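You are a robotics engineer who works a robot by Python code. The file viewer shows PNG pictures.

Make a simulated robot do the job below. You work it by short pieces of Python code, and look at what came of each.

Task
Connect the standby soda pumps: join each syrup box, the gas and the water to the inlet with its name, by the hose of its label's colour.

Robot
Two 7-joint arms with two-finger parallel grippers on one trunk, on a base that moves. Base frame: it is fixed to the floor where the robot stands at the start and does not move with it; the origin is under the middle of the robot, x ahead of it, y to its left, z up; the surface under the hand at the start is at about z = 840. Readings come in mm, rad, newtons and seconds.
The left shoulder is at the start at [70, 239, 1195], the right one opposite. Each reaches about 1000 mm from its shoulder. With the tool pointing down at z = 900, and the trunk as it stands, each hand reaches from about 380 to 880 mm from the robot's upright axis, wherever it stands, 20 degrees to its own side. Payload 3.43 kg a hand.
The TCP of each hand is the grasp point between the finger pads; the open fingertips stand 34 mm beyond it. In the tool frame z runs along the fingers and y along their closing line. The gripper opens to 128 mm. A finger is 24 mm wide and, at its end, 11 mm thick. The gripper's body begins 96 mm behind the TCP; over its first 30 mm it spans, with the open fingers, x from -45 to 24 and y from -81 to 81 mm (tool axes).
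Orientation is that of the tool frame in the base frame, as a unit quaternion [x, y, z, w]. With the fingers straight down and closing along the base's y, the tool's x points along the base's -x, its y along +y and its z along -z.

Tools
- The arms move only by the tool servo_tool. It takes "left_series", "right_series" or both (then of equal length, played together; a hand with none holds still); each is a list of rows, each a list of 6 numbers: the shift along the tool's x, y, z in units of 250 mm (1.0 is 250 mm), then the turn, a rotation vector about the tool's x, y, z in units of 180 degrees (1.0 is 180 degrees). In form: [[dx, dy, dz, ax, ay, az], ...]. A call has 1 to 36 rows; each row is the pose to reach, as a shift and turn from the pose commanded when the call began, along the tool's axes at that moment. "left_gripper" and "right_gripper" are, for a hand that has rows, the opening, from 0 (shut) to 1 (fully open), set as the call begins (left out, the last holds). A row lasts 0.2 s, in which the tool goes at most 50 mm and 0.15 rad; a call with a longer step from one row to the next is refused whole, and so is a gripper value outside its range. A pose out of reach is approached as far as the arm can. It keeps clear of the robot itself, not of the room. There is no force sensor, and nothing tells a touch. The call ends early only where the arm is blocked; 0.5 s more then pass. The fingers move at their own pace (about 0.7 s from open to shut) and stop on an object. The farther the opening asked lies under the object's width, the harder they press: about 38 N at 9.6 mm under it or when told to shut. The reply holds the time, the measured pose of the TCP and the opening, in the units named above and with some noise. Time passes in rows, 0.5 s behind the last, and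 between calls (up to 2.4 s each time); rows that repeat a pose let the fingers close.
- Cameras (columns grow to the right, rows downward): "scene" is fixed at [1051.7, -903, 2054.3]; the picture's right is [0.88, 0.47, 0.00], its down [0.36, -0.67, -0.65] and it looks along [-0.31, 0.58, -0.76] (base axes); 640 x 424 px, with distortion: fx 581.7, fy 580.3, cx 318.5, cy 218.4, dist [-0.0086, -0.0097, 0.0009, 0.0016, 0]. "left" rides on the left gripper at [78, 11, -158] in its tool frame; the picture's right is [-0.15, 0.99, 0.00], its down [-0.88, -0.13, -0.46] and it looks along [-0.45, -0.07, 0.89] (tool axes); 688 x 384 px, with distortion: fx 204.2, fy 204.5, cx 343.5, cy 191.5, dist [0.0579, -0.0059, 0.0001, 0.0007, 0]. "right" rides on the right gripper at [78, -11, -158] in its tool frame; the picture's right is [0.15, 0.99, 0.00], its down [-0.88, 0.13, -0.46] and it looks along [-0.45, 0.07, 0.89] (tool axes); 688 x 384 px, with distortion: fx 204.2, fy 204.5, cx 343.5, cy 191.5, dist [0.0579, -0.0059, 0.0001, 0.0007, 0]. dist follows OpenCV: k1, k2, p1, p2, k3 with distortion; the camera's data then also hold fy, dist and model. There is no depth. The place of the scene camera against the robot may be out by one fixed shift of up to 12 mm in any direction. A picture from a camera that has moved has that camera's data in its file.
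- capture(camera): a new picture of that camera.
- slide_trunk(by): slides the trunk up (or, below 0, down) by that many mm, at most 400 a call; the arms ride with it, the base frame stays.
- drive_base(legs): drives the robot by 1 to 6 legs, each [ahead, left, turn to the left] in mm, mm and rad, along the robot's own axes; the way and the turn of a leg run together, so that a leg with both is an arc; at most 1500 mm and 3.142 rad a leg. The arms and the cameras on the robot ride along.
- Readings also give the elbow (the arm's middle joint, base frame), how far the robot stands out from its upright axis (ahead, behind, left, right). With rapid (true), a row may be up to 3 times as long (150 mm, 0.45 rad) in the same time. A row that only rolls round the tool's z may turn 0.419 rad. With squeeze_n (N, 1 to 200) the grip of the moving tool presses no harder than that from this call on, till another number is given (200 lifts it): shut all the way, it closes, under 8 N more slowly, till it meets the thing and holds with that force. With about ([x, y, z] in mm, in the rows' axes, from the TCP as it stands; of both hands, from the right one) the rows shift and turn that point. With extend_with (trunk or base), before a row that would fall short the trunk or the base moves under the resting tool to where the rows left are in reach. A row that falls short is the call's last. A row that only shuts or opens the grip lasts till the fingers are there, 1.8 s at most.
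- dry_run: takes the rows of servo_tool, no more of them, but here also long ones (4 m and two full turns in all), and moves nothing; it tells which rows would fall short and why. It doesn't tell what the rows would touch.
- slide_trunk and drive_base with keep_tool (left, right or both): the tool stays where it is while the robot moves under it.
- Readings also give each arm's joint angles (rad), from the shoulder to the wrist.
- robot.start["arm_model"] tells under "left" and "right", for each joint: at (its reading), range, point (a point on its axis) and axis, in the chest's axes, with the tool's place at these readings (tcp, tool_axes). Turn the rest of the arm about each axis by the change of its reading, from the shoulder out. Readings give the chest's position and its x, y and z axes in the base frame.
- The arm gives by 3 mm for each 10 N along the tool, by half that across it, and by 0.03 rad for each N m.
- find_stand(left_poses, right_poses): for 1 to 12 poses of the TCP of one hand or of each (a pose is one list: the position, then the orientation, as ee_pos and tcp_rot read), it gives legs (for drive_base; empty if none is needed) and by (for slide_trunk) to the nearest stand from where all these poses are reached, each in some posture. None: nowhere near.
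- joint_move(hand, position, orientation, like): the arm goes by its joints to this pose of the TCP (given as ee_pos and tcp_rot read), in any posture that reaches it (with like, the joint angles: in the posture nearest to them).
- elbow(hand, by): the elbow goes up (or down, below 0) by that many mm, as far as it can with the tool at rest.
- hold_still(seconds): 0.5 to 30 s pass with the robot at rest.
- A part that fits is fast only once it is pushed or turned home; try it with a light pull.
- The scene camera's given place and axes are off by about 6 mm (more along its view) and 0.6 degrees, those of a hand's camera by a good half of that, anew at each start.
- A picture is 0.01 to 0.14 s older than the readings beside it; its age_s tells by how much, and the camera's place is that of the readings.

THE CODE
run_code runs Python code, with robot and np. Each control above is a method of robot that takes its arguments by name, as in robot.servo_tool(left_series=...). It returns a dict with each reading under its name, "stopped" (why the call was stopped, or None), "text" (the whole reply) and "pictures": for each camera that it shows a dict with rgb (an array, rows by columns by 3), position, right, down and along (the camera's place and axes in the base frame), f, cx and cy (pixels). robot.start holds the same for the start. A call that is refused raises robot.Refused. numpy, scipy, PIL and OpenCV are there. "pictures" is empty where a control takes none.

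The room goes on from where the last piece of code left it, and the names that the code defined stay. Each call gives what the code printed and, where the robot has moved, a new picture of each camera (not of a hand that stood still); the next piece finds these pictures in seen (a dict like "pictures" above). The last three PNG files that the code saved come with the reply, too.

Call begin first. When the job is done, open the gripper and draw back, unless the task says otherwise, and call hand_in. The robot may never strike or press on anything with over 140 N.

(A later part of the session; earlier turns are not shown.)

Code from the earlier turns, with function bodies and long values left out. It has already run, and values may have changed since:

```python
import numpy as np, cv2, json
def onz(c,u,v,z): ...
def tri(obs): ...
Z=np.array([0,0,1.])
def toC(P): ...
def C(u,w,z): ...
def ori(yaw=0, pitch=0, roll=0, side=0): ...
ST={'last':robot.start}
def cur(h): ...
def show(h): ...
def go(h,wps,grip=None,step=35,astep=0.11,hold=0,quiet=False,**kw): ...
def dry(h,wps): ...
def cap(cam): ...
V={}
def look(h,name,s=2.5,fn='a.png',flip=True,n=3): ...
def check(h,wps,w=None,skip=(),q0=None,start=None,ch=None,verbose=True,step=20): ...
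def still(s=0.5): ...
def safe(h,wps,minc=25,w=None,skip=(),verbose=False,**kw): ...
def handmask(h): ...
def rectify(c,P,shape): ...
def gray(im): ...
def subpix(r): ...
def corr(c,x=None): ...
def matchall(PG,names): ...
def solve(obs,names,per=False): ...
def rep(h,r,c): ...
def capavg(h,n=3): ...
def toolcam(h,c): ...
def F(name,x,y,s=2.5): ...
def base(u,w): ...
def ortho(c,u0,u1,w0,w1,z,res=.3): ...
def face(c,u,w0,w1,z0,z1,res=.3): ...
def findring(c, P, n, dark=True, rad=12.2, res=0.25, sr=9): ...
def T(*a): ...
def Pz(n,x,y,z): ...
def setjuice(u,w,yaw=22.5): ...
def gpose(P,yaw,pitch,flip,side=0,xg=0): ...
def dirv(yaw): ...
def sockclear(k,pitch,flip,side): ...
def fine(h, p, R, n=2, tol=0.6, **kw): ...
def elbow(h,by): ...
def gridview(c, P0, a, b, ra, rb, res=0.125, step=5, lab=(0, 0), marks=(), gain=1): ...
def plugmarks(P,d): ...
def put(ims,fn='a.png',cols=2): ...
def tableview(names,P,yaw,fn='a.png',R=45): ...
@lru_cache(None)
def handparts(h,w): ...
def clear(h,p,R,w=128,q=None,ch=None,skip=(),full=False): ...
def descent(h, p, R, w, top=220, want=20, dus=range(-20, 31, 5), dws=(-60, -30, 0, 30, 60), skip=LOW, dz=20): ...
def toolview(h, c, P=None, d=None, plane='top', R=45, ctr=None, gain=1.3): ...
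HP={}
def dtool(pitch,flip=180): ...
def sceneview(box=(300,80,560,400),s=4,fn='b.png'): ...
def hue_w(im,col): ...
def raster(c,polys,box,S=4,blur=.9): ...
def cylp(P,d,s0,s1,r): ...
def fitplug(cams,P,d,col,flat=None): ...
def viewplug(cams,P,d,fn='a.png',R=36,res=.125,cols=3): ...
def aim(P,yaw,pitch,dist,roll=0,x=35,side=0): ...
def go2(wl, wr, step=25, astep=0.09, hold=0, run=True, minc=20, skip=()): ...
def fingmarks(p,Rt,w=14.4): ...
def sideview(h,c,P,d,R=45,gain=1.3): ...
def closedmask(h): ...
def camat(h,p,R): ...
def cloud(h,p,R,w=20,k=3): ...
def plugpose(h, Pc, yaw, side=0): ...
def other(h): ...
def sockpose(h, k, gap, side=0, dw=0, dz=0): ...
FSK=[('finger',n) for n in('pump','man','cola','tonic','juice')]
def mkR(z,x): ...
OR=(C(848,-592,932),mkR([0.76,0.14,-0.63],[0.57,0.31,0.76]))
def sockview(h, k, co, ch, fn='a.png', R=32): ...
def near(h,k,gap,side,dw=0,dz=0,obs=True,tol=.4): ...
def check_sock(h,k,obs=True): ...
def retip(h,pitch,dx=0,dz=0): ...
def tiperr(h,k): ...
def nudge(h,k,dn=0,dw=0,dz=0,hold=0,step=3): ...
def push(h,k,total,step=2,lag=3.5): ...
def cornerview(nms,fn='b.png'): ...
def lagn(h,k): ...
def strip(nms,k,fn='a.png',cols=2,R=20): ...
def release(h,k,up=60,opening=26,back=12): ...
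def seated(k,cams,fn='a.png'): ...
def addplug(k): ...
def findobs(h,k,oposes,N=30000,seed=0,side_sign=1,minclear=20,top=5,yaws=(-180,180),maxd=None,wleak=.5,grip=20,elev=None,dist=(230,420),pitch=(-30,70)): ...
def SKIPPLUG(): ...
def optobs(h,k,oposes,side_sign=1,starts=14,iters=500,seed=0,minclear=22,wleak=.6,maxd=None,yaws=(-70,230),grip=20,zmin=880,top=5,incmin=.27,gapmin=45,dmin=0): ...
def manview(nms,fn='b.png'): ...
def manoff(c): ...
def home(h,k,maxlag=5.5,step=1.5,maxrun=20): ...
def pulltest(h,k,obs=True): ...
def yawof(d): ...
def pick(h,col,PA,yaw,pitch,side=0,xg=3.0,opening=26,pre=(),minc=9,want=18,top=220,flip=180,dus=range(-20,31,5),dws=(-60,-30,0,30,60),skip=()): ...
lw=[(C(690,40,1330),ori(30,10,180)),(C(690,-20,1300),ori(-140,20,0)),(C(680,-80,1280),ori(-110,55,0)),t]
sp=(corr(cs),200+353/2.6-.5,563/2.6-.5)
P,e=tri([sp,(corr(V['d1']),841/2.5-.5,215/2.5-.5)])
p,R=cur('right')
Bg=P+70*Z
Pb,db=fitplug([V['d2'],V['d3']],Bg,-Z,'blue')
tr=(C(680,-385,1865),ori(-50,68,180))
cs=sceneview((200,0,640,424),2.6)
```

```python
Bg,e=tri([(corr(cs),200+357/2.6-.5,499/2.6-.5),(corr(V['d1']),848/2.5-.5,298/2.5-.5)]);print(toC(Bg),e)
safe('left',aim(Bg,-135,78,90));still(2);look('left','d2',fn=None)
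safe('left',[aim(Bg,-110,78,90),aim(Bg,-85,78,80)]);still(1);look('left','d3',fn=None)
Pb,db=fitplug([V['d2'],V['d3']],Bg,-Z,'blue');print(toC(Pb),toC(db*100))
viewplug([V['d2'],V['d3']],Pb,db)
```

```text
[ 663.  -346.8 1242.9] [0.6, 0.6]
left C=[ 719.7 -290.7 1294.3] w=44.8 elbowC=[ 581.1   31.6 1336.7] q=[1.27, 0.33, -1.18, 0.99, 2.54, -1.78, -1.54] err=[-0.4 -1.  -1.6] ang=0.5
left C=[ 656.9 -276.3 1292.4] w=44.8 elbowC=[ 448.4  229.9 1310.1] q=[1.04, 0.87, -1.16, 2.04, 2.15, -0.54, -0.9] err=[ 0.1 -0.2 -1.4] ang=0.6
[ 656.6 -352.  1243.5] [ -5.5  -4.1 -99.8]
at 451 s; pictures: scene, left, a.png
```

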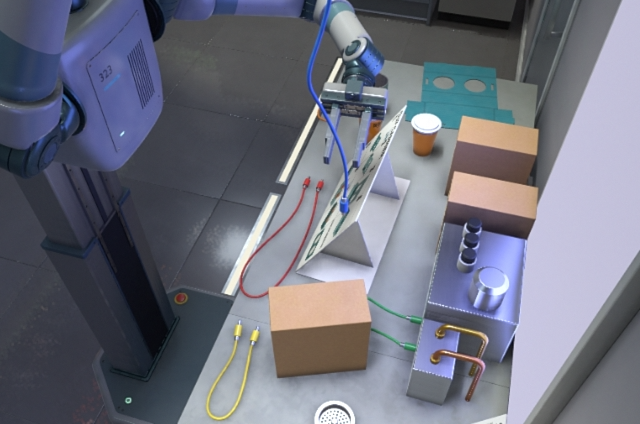

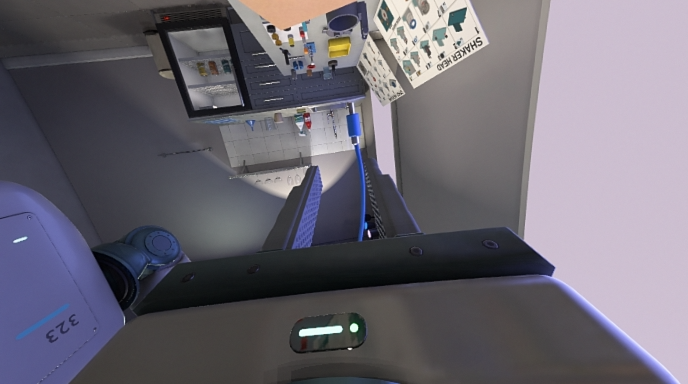

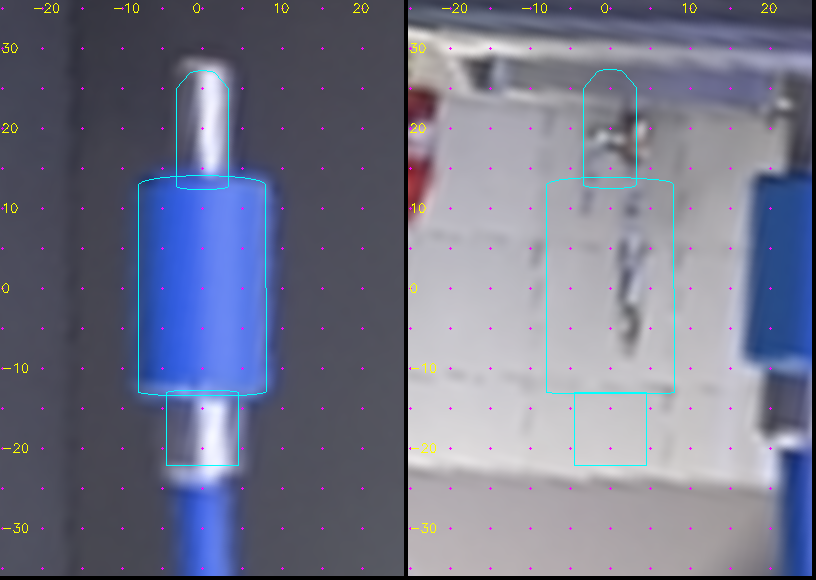

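```python
def bluepx(c,box,col='blue'):
    im=hue_w(c['rgb'][box[1]:box[3],box[0]:box[2]].astype(np.float32),col)
    im=cv2.GaussianBlur(im,(0,0),2.5);y,x=np.unravel_index(im.argmax(),im.shape);return x+box[0],y+box[1]
show('right');print(ST['last']['chest position'])
for i in range(6):
    c=cap('left');s=cap('scene');print(bluepx(c,(300,80,400,150)),bluepx(s,(315,170,365,225)));still(.5)
show('right')
look('left','d3',flip=False);
```

```text
right C=[ 679.3 -383.4 1865.5] w=14.6 elbowC=[ 364.2 -483.8 1831.3] q=[2.74, -0.1, -1.99, 1.01, -1.61, 1.98, 1.42] err=[-0.7  1.6  0.5] ang=0.3
[178.1, -287.3, 1446.2]
(np.int64(354), np.int64(127)) (np.int64(344), np.int64(207))
(np.int64(354), np.int64(127)) (np.int64(344), np.int64(207))
(np.int64(354), np.int64(127)) (np.int64(344), np.int64(207))
(np.int64(354), np.int64(128)) (np.int64(344), np.int64(207))
(np.int64(354), np.int64(127)) (np.int64(344), np.int64(207))
(np.int64(354), np.int64(127)) (np.int64(344), np.int64(207))
right C=[ 679.1 -383.4 1865.6] w=14.6 elbowC=[ 364.2 -483.8 1831.3] q=[2.74, -0.1, -1.99, 1.01, -1.61, 1.98, 1.42] err=[-0.9  1.6  0.6] ang=0.3
at 454 s; pictures: scene, a.png
```

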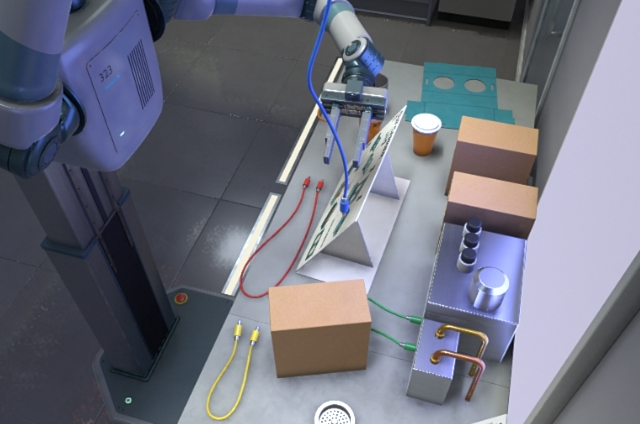

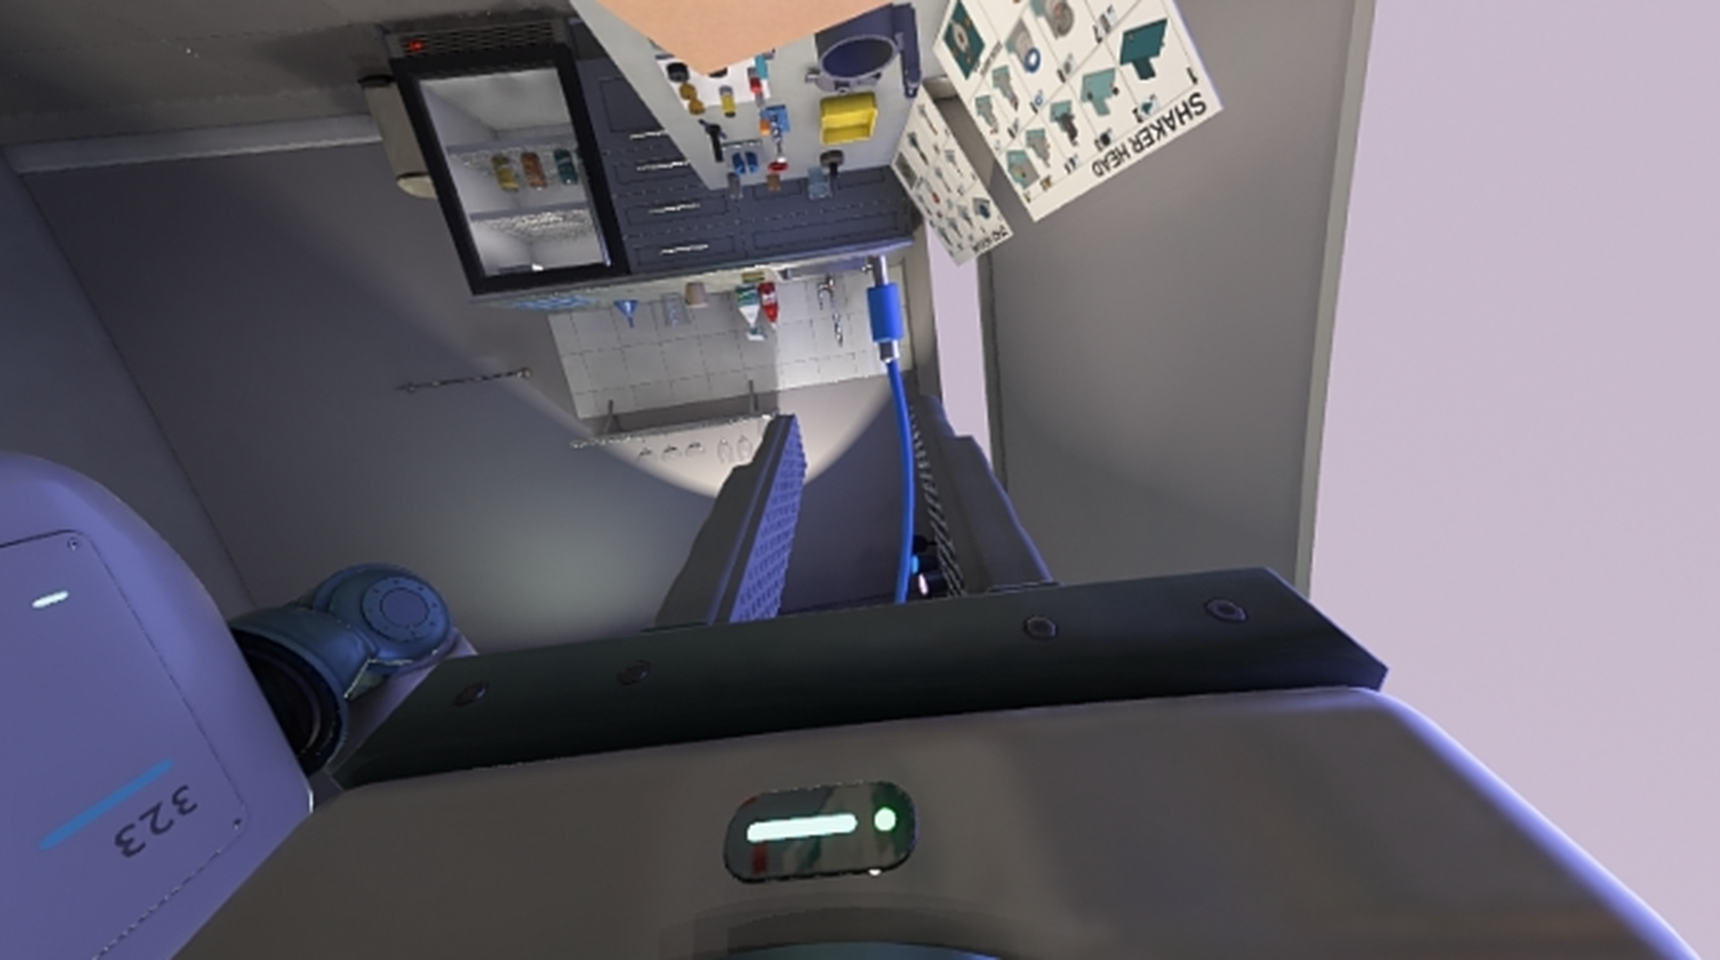

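```python
c=look('right','r3',fn=None)
put([toolview('right',V['r1'],*HP['right']),toolview('right',V['r2'],*HP['right']),toolview('right',c,*HP['right'])],'c.png',cols=3)
cs=capavg('scene')
Bg,e=tri([(corr(cs),344,206),(corr(V['d3']),353.5,124.5)]);print(toC(Bg),e)
safe('left',[aim(Bg,-100,78,100),aim(Bg,-135,78,95)]);still(2);look('left','d2',fn=None)
print(bluepx(cap('scene'),(315,170,365,225)))
Pb,db=fitplug([V['d2'],V['d3']],Bg,-Z,'blue');print(toC(Pb),toC(db*100))
viewplug([V['d2'],V['d3']],Pb,db)
```

```text
[ 684.6 -375.2 1238.7] [0.1, 0.1]
left C=[ 745.5 -315.2 1293.9] w=44.8 elbowC=[ 592.5  -16.2 1340.8] q=[1.29, 0.2, -1.13, 0.79, 2.47, -1.86, -1.58] err=[ 0.4 -0.5  1.2] ang=0.5
(np.int64(344), np.int64(207))
[ 684.3 -372.6 1240. ] [ -1.4  -3.5 -99.9]
at 458 s; pictures: scene, left, c.png, a.png
```

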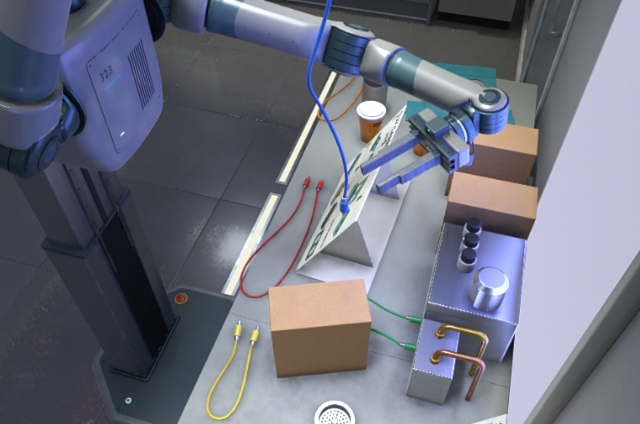

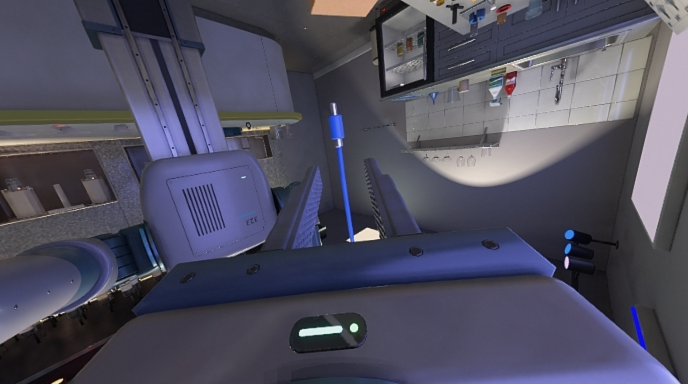

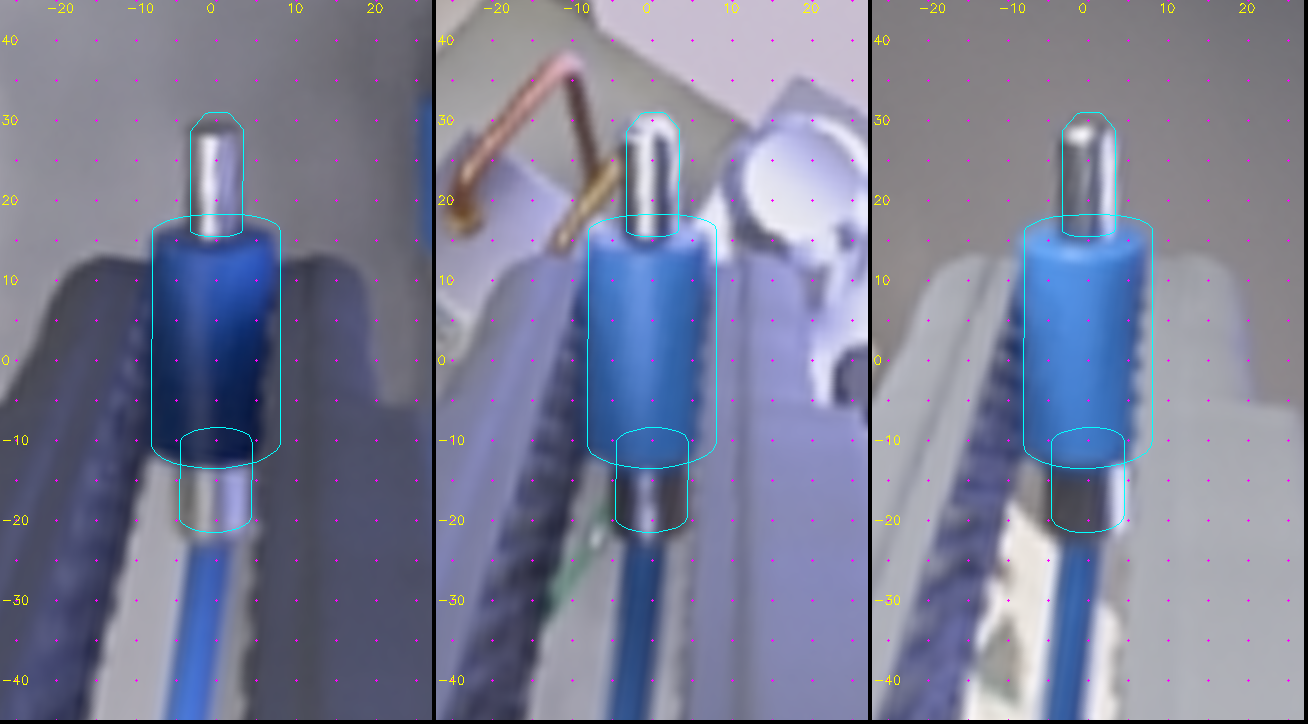

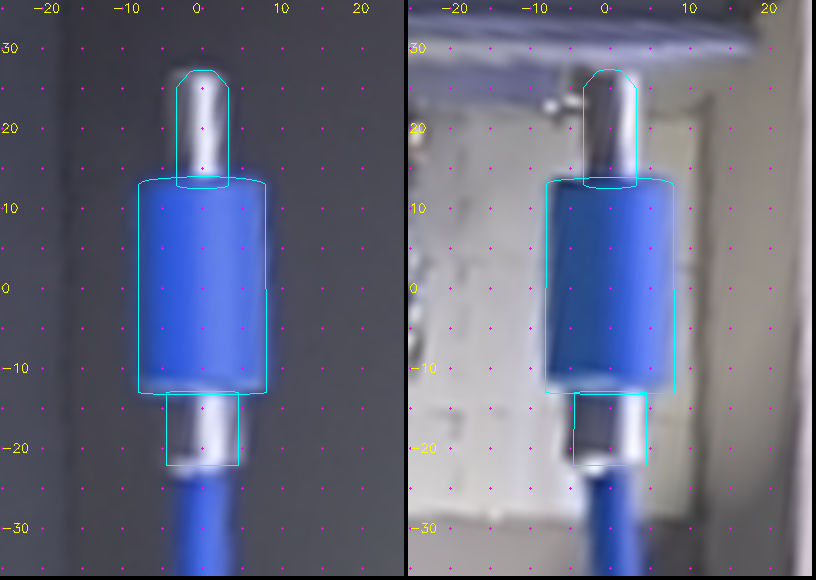

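```python
def airpose(P,d,yaw,pitch,xg=2.5,zg=27):
    a=dirv(yaw);a=a-d*(a@d);a/=np.linalg.norm(a);s,c=np.sin(np.radians(pitch)),np.cos(np.radians(pitch))
    z=c*a+s*d;x=c*d-s*a;R=np.c_[x,np.cross(z,x),z];return (P-R@np.array([xg,0,zg]),R)
g=airpose(Pb,db,-85,12)
ok=safe('left',[aim(Pb,-105,78,100),(g[0]-65*g[1][:,2],g[1])],step=25)
still();c=look('left','d4',fn=None)
Pb2,db2=fitplug([V['d2'],V['d3'],V['d4']],Pb,db,'blue');print(toC(Pb2),toC(db2*100))
if np.linalg.norm(Pb2-Pb)<2:
    g=airpose(Pb2,db2,-85,12);safe('left',g,step=12,hold=1);fine('left',*g);still()
    c=look('left','d5',fn=None);p,R=c['tcp'];print(R.T@(Pb2-p),R.T@db2)
    viewplug([V['d4'],V['d5']],Pb2,db2);sceneview((290,120,420,260),6)
```

```text
left C=[ 677.  -281.9 1257.8] w=44.8 elbowC=[ 445.1  215.4 1273.3] q=[0.96, 0.81, -1.13, 1.94, 2.2, -0.56, -1.03] err=[ 0.3  0.9 -0.8] ang=0.3
[ 684.5 -372.5 1239.9] [ -1.7  -4.4 -99.9]
left C=[ 682.8 -347.4 1246.4] w=44.8 elbowC=[ 480.7  172.2 1271.7] q=[1.01, 0.69, -1.24, 1.9, 2.12, -0.46, -0.97] err=[ 0.4 -1.1 -0.5] ang=0.6
[ 4.3  0.8 28.6] [1.  0.  0.2]
at 466 s; pictures: scene, left, a.png, b.png
```

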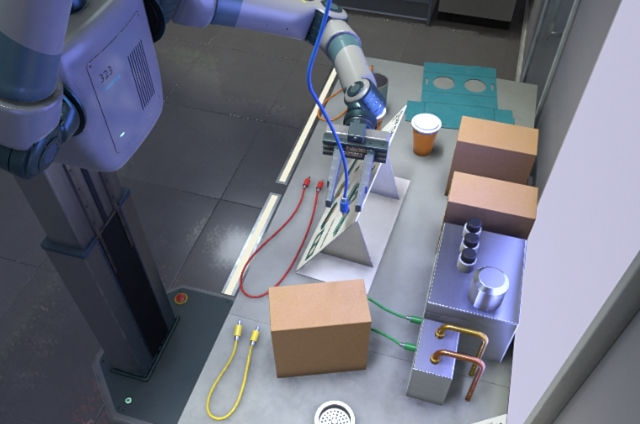

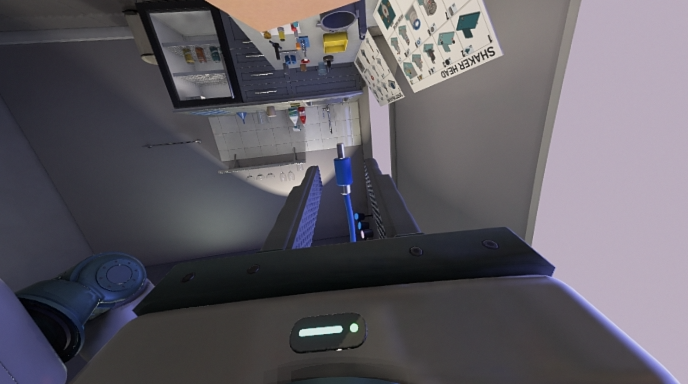

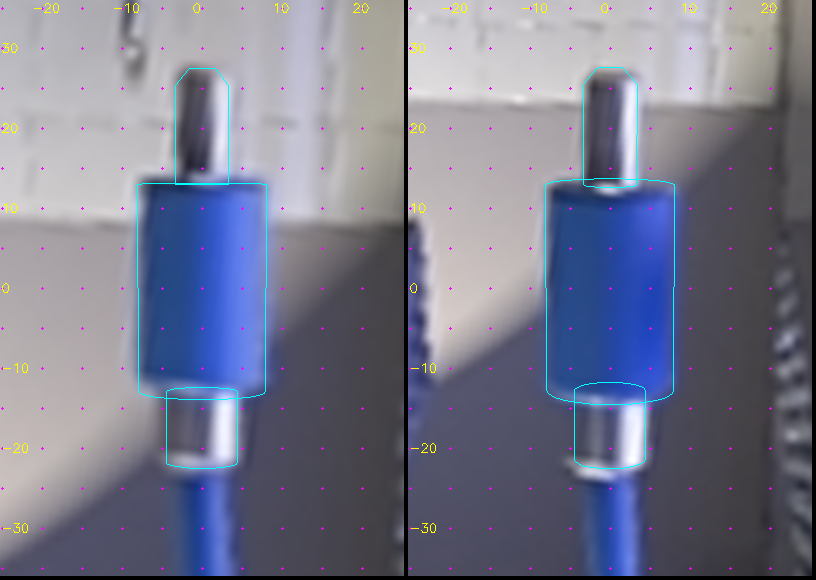

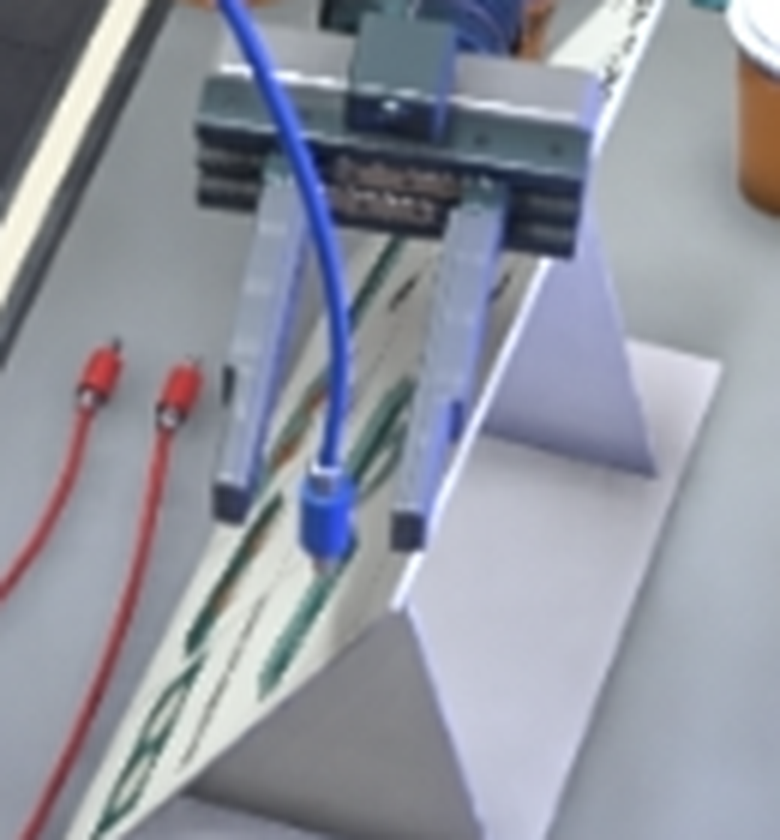

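```python
p,R=cur('left');g2=(p+R@np.array([.6,.4,1.2]),R)
go('left',g2,grip=22/128,hold=2);go('left',g2,grip=0,hold=3);still()
c=look('left','d6',fn=None);p,R=c['tcp'];HP['left']=[R.T@(Pb2-p)*[1,0,1],dtool(12)];print(HP['left'])
put([toolview('left',c,*HP['left'])]);sceneview((290,120,420,260),6);
```

```text
left C=[ 682.4 -347.6 1248.9] w=22.4 elbowC=[ 483.1  172.  1271.7] q=[1.02, 0.7, -1.25, 1.91, 2.11, -0.44, -0.94] err=[-0.4 -0.2  2.8] ang=0.5
left C=[ 682.3 -347.8 1248.9] w=14.7 elbowC=[ 483.1  172.  1271.7] q=[1.02, 0.7, -1.25, 1.91, 2.11, -0.44, -0.94] err=[-0.6 -0.4  2.8] ang=0.5
[array([ 3.9,  0. , 26.6]), array([1. , 0. , 0.2])]
at 468 s; pictures: scene, left, a.png, b.png
```

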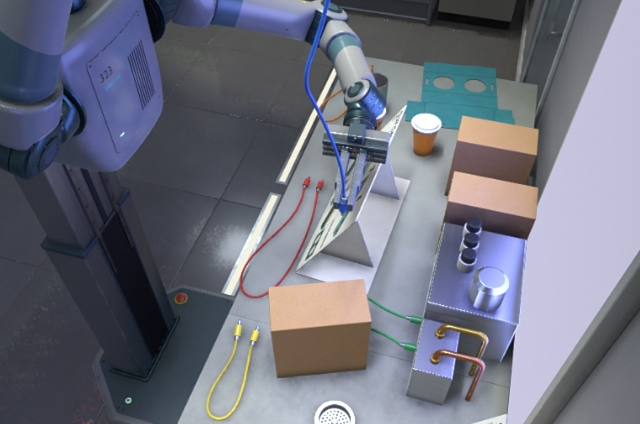

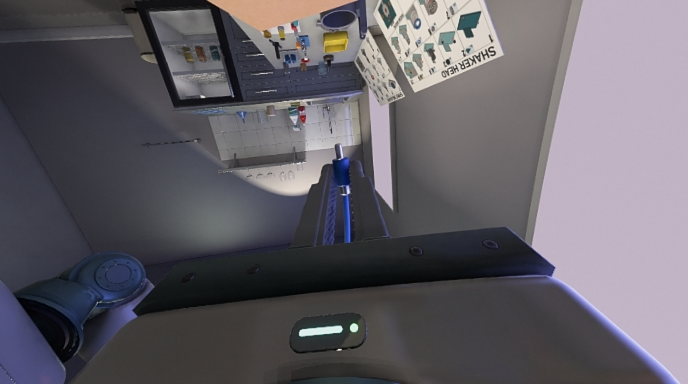

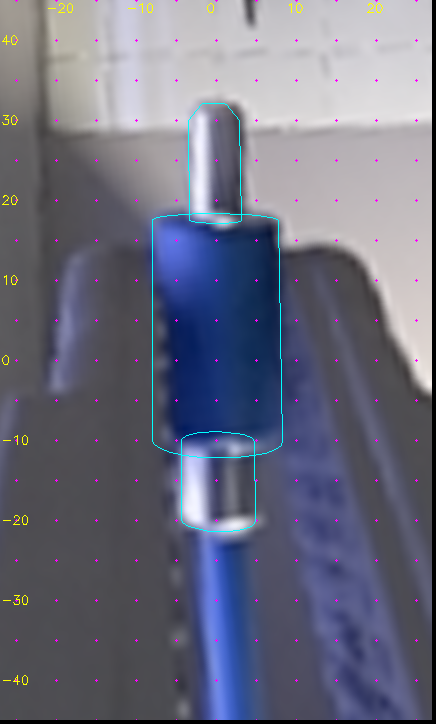

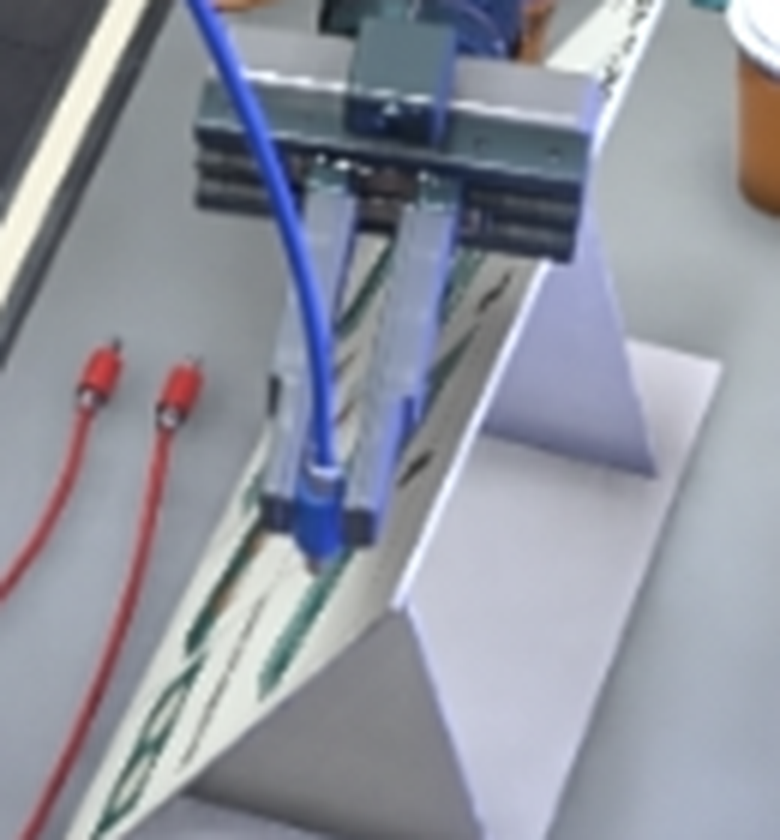

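```python
for side in(0,-6,6,-12):
    print(side,[clear('left',*sockpose('left','iW',g_,side),16,skip=FSK+SKIPPLUG()) for g_ in(20,0,-15)])
for side in(10,20,30):
    print(side,[clear('right',*sockpose('right','water',g_,side),16,skip=FSK+SKIPPLUG()) for g_ in(20,0,-15)])
op=[sockpose('left','iW',g_) for g_ in(2,-15,20)]
print(toC(OR[0]),toC(OR[1][:,2]*100),toC(OR[1][:,0]*100))
opts=optobs('right','iW',op,side_sign=-1,maxd=330,yaws=(-70,30),starts=12,iters=400)
```

```text
0 [(29.9, 'body', 'juice'), (32.4, 'cam', 'heads'), (18.3, 'body', 'pump')]
-6 [(34.7, 'wrist', 'sign'), (29.2, 'cam', 'heads'), (17.7, 'body', 'pump')]
6 [(23.4, 'body', 'juice'), (32.7, 'body', 'pump'), (17.7, 'body', 'pump')]
-12 [(31.1, 'wrist', 'sign'), (24.6, 'cam', 'heads'), (17.4, 'cam', 'heads')]
10 [(-1.9, 'body', 'juice'), (13.1, 'body', 'juice'), (27.3, 'body', 'pipes2')]
20 [(14.2, 'body', 'juice'), (26.3, 'body', 'juice'), (27.7, 'body', 'pipes2')]
30 [(17.9, 'body', 'juice'), (36.5, 'body', 'juice'), (29.7, 'body', 'pipes2')]
[ 848. -592.  932.] [ 76.2  14.  -63.2] [57.2 31.1 75.9]
0 f 1.04 sz 0.67 leak 0.61 inc 0.28 [ 836.6 -594.4  904.1] ypS [27. 46. -2.] cam [ 773.7 -608.  1068.1] way (31.3, 'finger', 'table') ik 0.00 178 [133.   9.] [1.0, 0.8, -1.7, 1.4, -2.8, 0.3, 1.0]
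1 f 1.06 sz 0.66 leak 0.67 inc 0.31 [ 735.2 -618.7  931.4] ypS [ 1. 22. 10.] cam [ 745.4 -637.9 1106.2] way (22.2, 'finger', 'strainer') ik 0.00 195 [91. 12.] [1.4, 0.8, -2.2, 1.7, -2.3, 0.5, 1.4]
2 f 1.07 sz 0.67 leak 0.67 inc 0.33 [ 739.6 -625.4  932.5] ypS [ 4. 27.  8.] cam [ 736.1 -640.  1108.1] way (24.1, 'finger', 'strainer') ik 0.00 201 [96. 10.] [1.4, 0.9, -2.2, 1.7, -2.5, 0.6, 1.5]
3 f 1.09 sz 0.66 leak 0.71 inc 0.35 [ 747.5 -614.1  931.6] ypS [ 6. 31.  6.] cam [ 732.4 -621.1 1107. ] way (24.3, 'finger', 'strainer') ik 0.00 187 [100.  11.] [1.3, 0.8, -2.2, 1.8, -2.6, 0.6, 1.6]
4 f 1.09 sz 0.81 leak 0.47 inc 0.32 [ 674.9 -592.3  916.7] ypS [-28.  -7.  22.] cam [ 738.3 -676.1 1058.2] way (22.8, 'finger', 'juice') ik 0.00 205 [91. 45.] [1.4, 0.8, -2.2, 1.6, -1.4, 0.5, 1.1]
at 468 s; pictures: none, as the robot has not moved
```

```python
wl=[(C(700,-280,1330),ori(-85,60,0)),(C(740,-200,1380),ori(-90,30,0)),(C(790,-180,1380),ori(75,5,180)),(C(825,-190,1260),ori(60,12,180))]
wr=[(C(690,-440,1800),ori(-50,60,180)),(C(730,-530,1620),ori(-55,35,180)),(C(790,-610,1400),ori(-60,12,180)),(C(835,-630,1260),ori(-60,8,180))]
go2(wl,wr,run=False)
go2(wl,wr,step=22,astep=.08);still(2)
sceneview((200,0,640,424),2.6);look('left','l1');look('right','r1',fn='c.png');
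```

```text
[ 700. -280. 1330.] (72.1, 'forearm', 'sign') ikerr 0.000 [1.46, 0.8, -1.41, 1.93, 2.02, -0.72, -0.58]
   [ 740. -200. 1380.] (154.2, 'forearm', 'sign') ikerr 0.000 [1.78, 0.69, -1.51, 1.65, 2.04, -1.32, -0.61]
   [ 790. -180. 1380.] (211.5, 'finger', 'sign') ikerr 0.000 [1.93, 0.4, -1.71, 1.39, 1.82, -1.69, -0.87]
   [ 825. -190. 1260.] (129.0, 'finger', 'sign') ikerr 0.000 [1.78, 0.33, -1.81, 1.38, 1.61, -1.55, -1.08]
   [ 690. -440. 1800.] (337.2, 'finger', 'wall') ikerr 0.000 [2.8, 0.03, -2.15, 1.25, -1.37, 1.83, 1.56]
   [ 730. -530. 1620.] (293.1, 'finger', 'wall') ikerr 0.000 [2.63, 0.3, -2.22, 1.5, -1.17, 1.67, 1.77]
   [ 790. -610. 1400.] (229.1, 'finger', 'wall') ikerr 0.000 [2.28, 0.56, -2.25, 1.51, -1.17, 1.43, 1.78]
   [ 835. -630. 1260.] (178.1, 'finger', 'sign2') ikerr 0.000 [2.02, 0.58, -2.25, 1.39, -1.25, 1.27, 1.71]
plug distance 402 587 hand gap 281 (72.1, 'forearm', 'sign') 0.0 (178.1, 'finger', 'sign2') 0.0
plug distance 402 587 hand gap 281 (72.1, 'forearm', 'sign') 0.0 (178.1, 'finger', 'sign2') 0.0
left C=[ 823.8 -188.3 1260.5] w=14.7 elbowC=[ 589.4   38.5 1528.8] q=[1.78, 0.34, -1.79, 1.4, 1.6, -1.57, -1.06] err=[-1.2  1.7  0.5] ang=0.4
right C=[ 835.7 -628.5 1258.4] w=14.6 elbowC=[ 535.9 -780.2 1565.4] q=[1.94, 0.61, -2.1, 1.4, -1.36, 1.35, 1.75] err=[ 0.7  1.5 -1.6] ang=0.3
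at 479 s; pictures: scene, right, left, b.png, a.png, c.png
```

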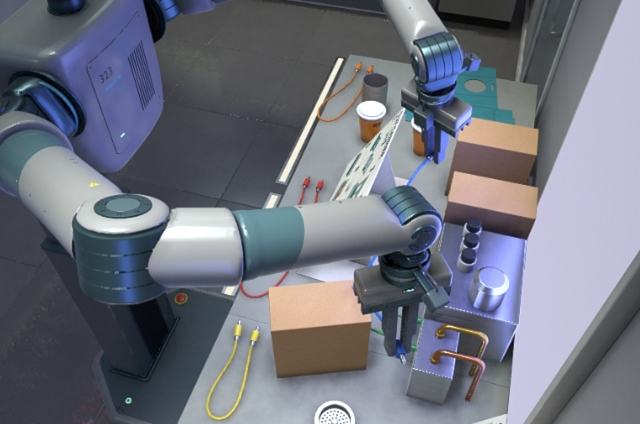

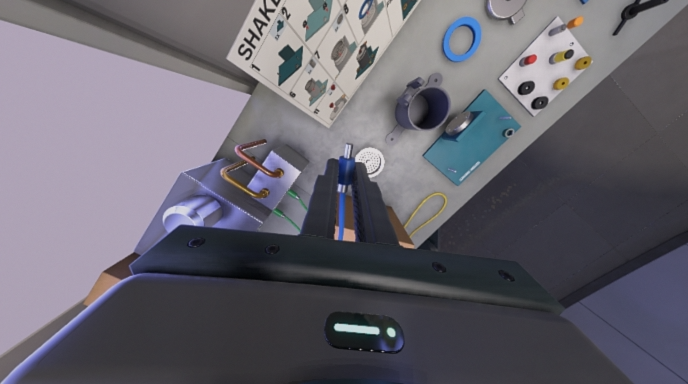

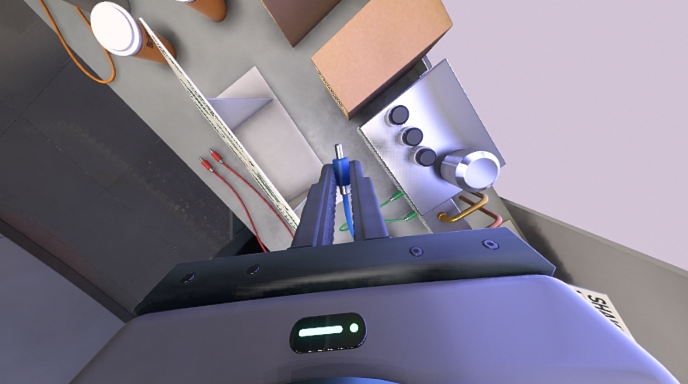

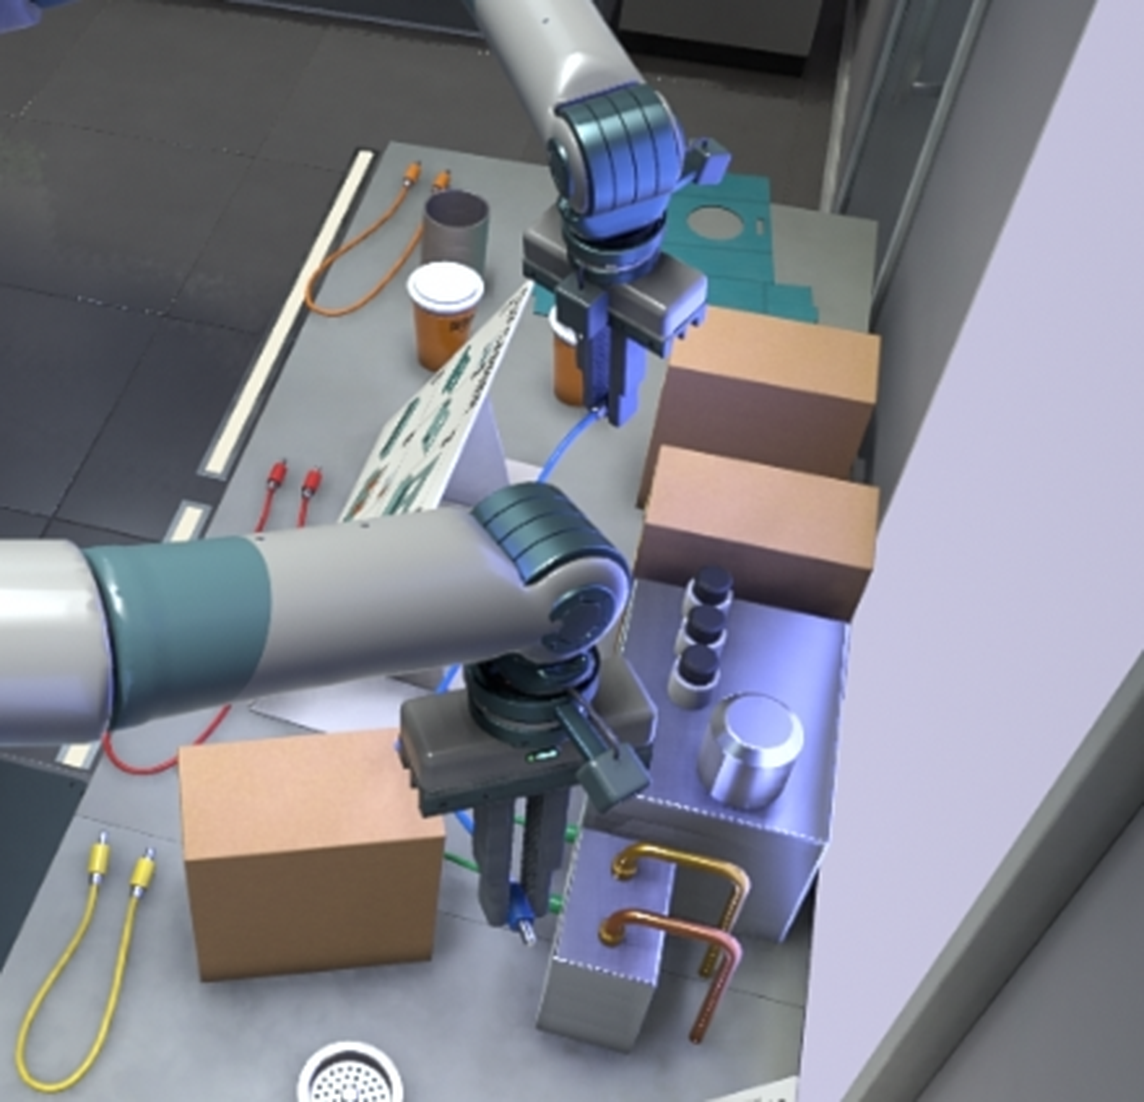

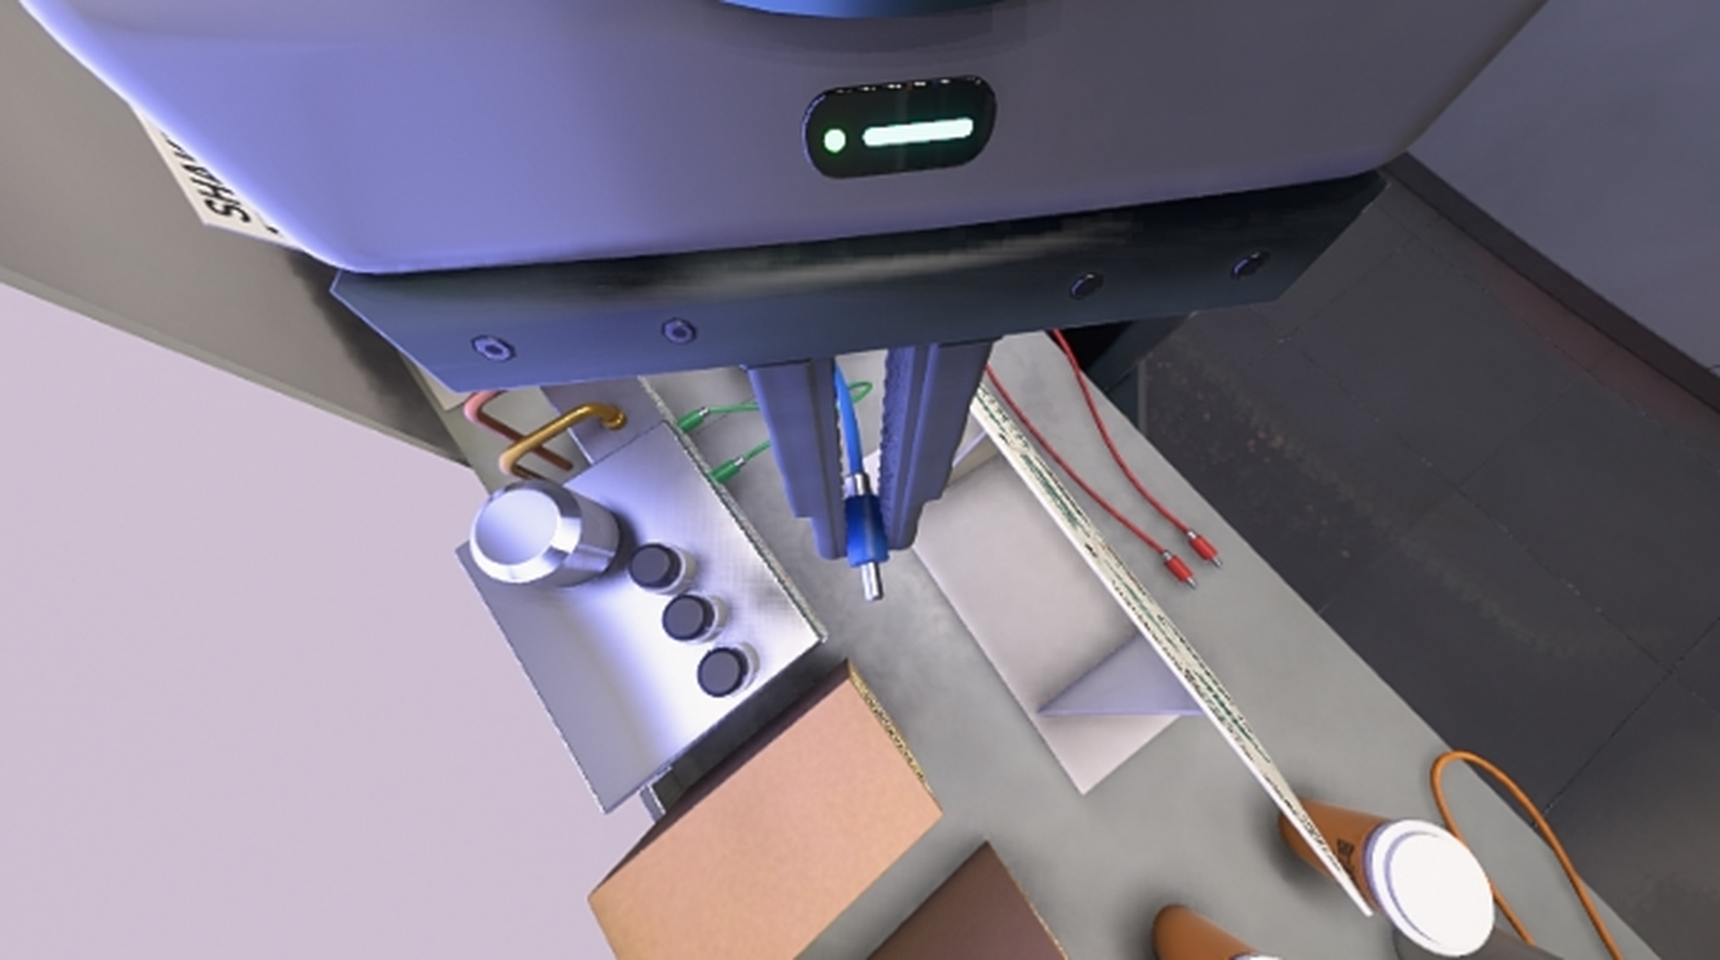

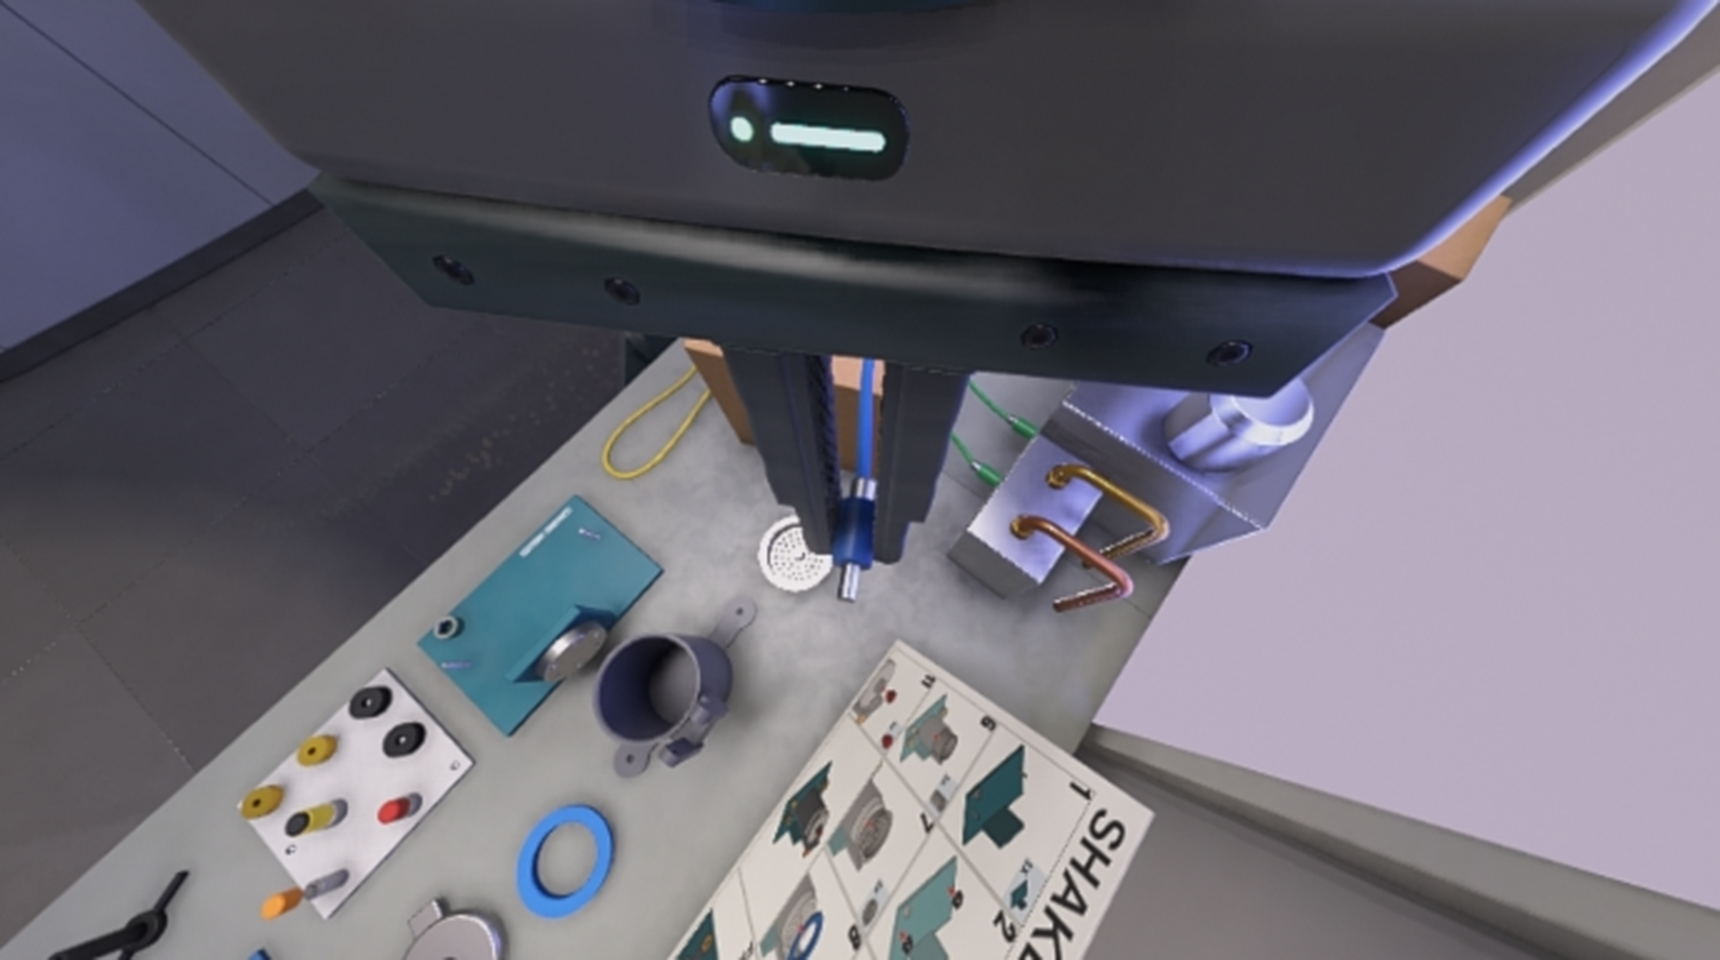

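```python
wl=[(C(860,-130,1260),ori(88,12,180)),(C(855,-120,1130),ori(88,12,180))]
wr=[(C(870,-570,1260),ori(-85,3,180)),(C(860,-570,1120),ori(-85,3,180))]
go2(wl,wr,run=False)
go2(wl,wr,step=15,astep=.06);still(1)
sceneview((200,0,640,424),2.6);look('left','l1');look('right','r1',fn='c.png');
```

```text
[ 860. -130. 1260.] (132.7, 'finger', 'sign') ikerr 0.000 [1.76, 0.34, -1.81, 1.16, 1.65, -1.62, -0.82]
   [ 855. -120. 1130.] (44.3, 'finger', 'tonic') ikerr 0.000 [1.59, 0.35, -1.87, 1.17, 1.55, -1.46, -0.78]
   [ 870. -570. 1260.] (147.3, 'finger', 'wall') ikerr 0.000 [1.88, 0.45, -2.07, 1.15, -1.21, 1.4, 2.09]
   [ 860. -570. 1120.] (62.2, 'finger', 'juice') ikerr 0.000 [1.7, 0.45, -2.12, 1.19, -1.31, 1.2, 2.14]
plug distance 448 458 hand gap 298 (44.3, 'finger', 'tonic') 0.0 (62.2, 'finger', 'juice') 0.0
plug distance 448 458 hand gap 297 (44.3, 'finger', 'tonic') 0.0 (62.2, 'finger', 'juice') 0.0
left C=[ 853.6 -119.3 1130.1] w=14.7 elbowC=[ 595.3   39.4 1452.6] q=[1.61, 0.35, -1.9, 1.18, 1.57, -1.45, -0.78] err=[-1.4  0.7  0.1] ang=0.3
right C=[ 859.7 -569.5 1121. ] w=14.6 elbowC=[ 582.6 -717.9 1480. ] q=[1.7, 0.46, -2.12, 1.19, -1.31, 1.2, 2.15] err=[-0.3  0.5  1. ] ang=0.2
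at 485 s; pictures: scene, right, left, b.png, a.png, c.png
```

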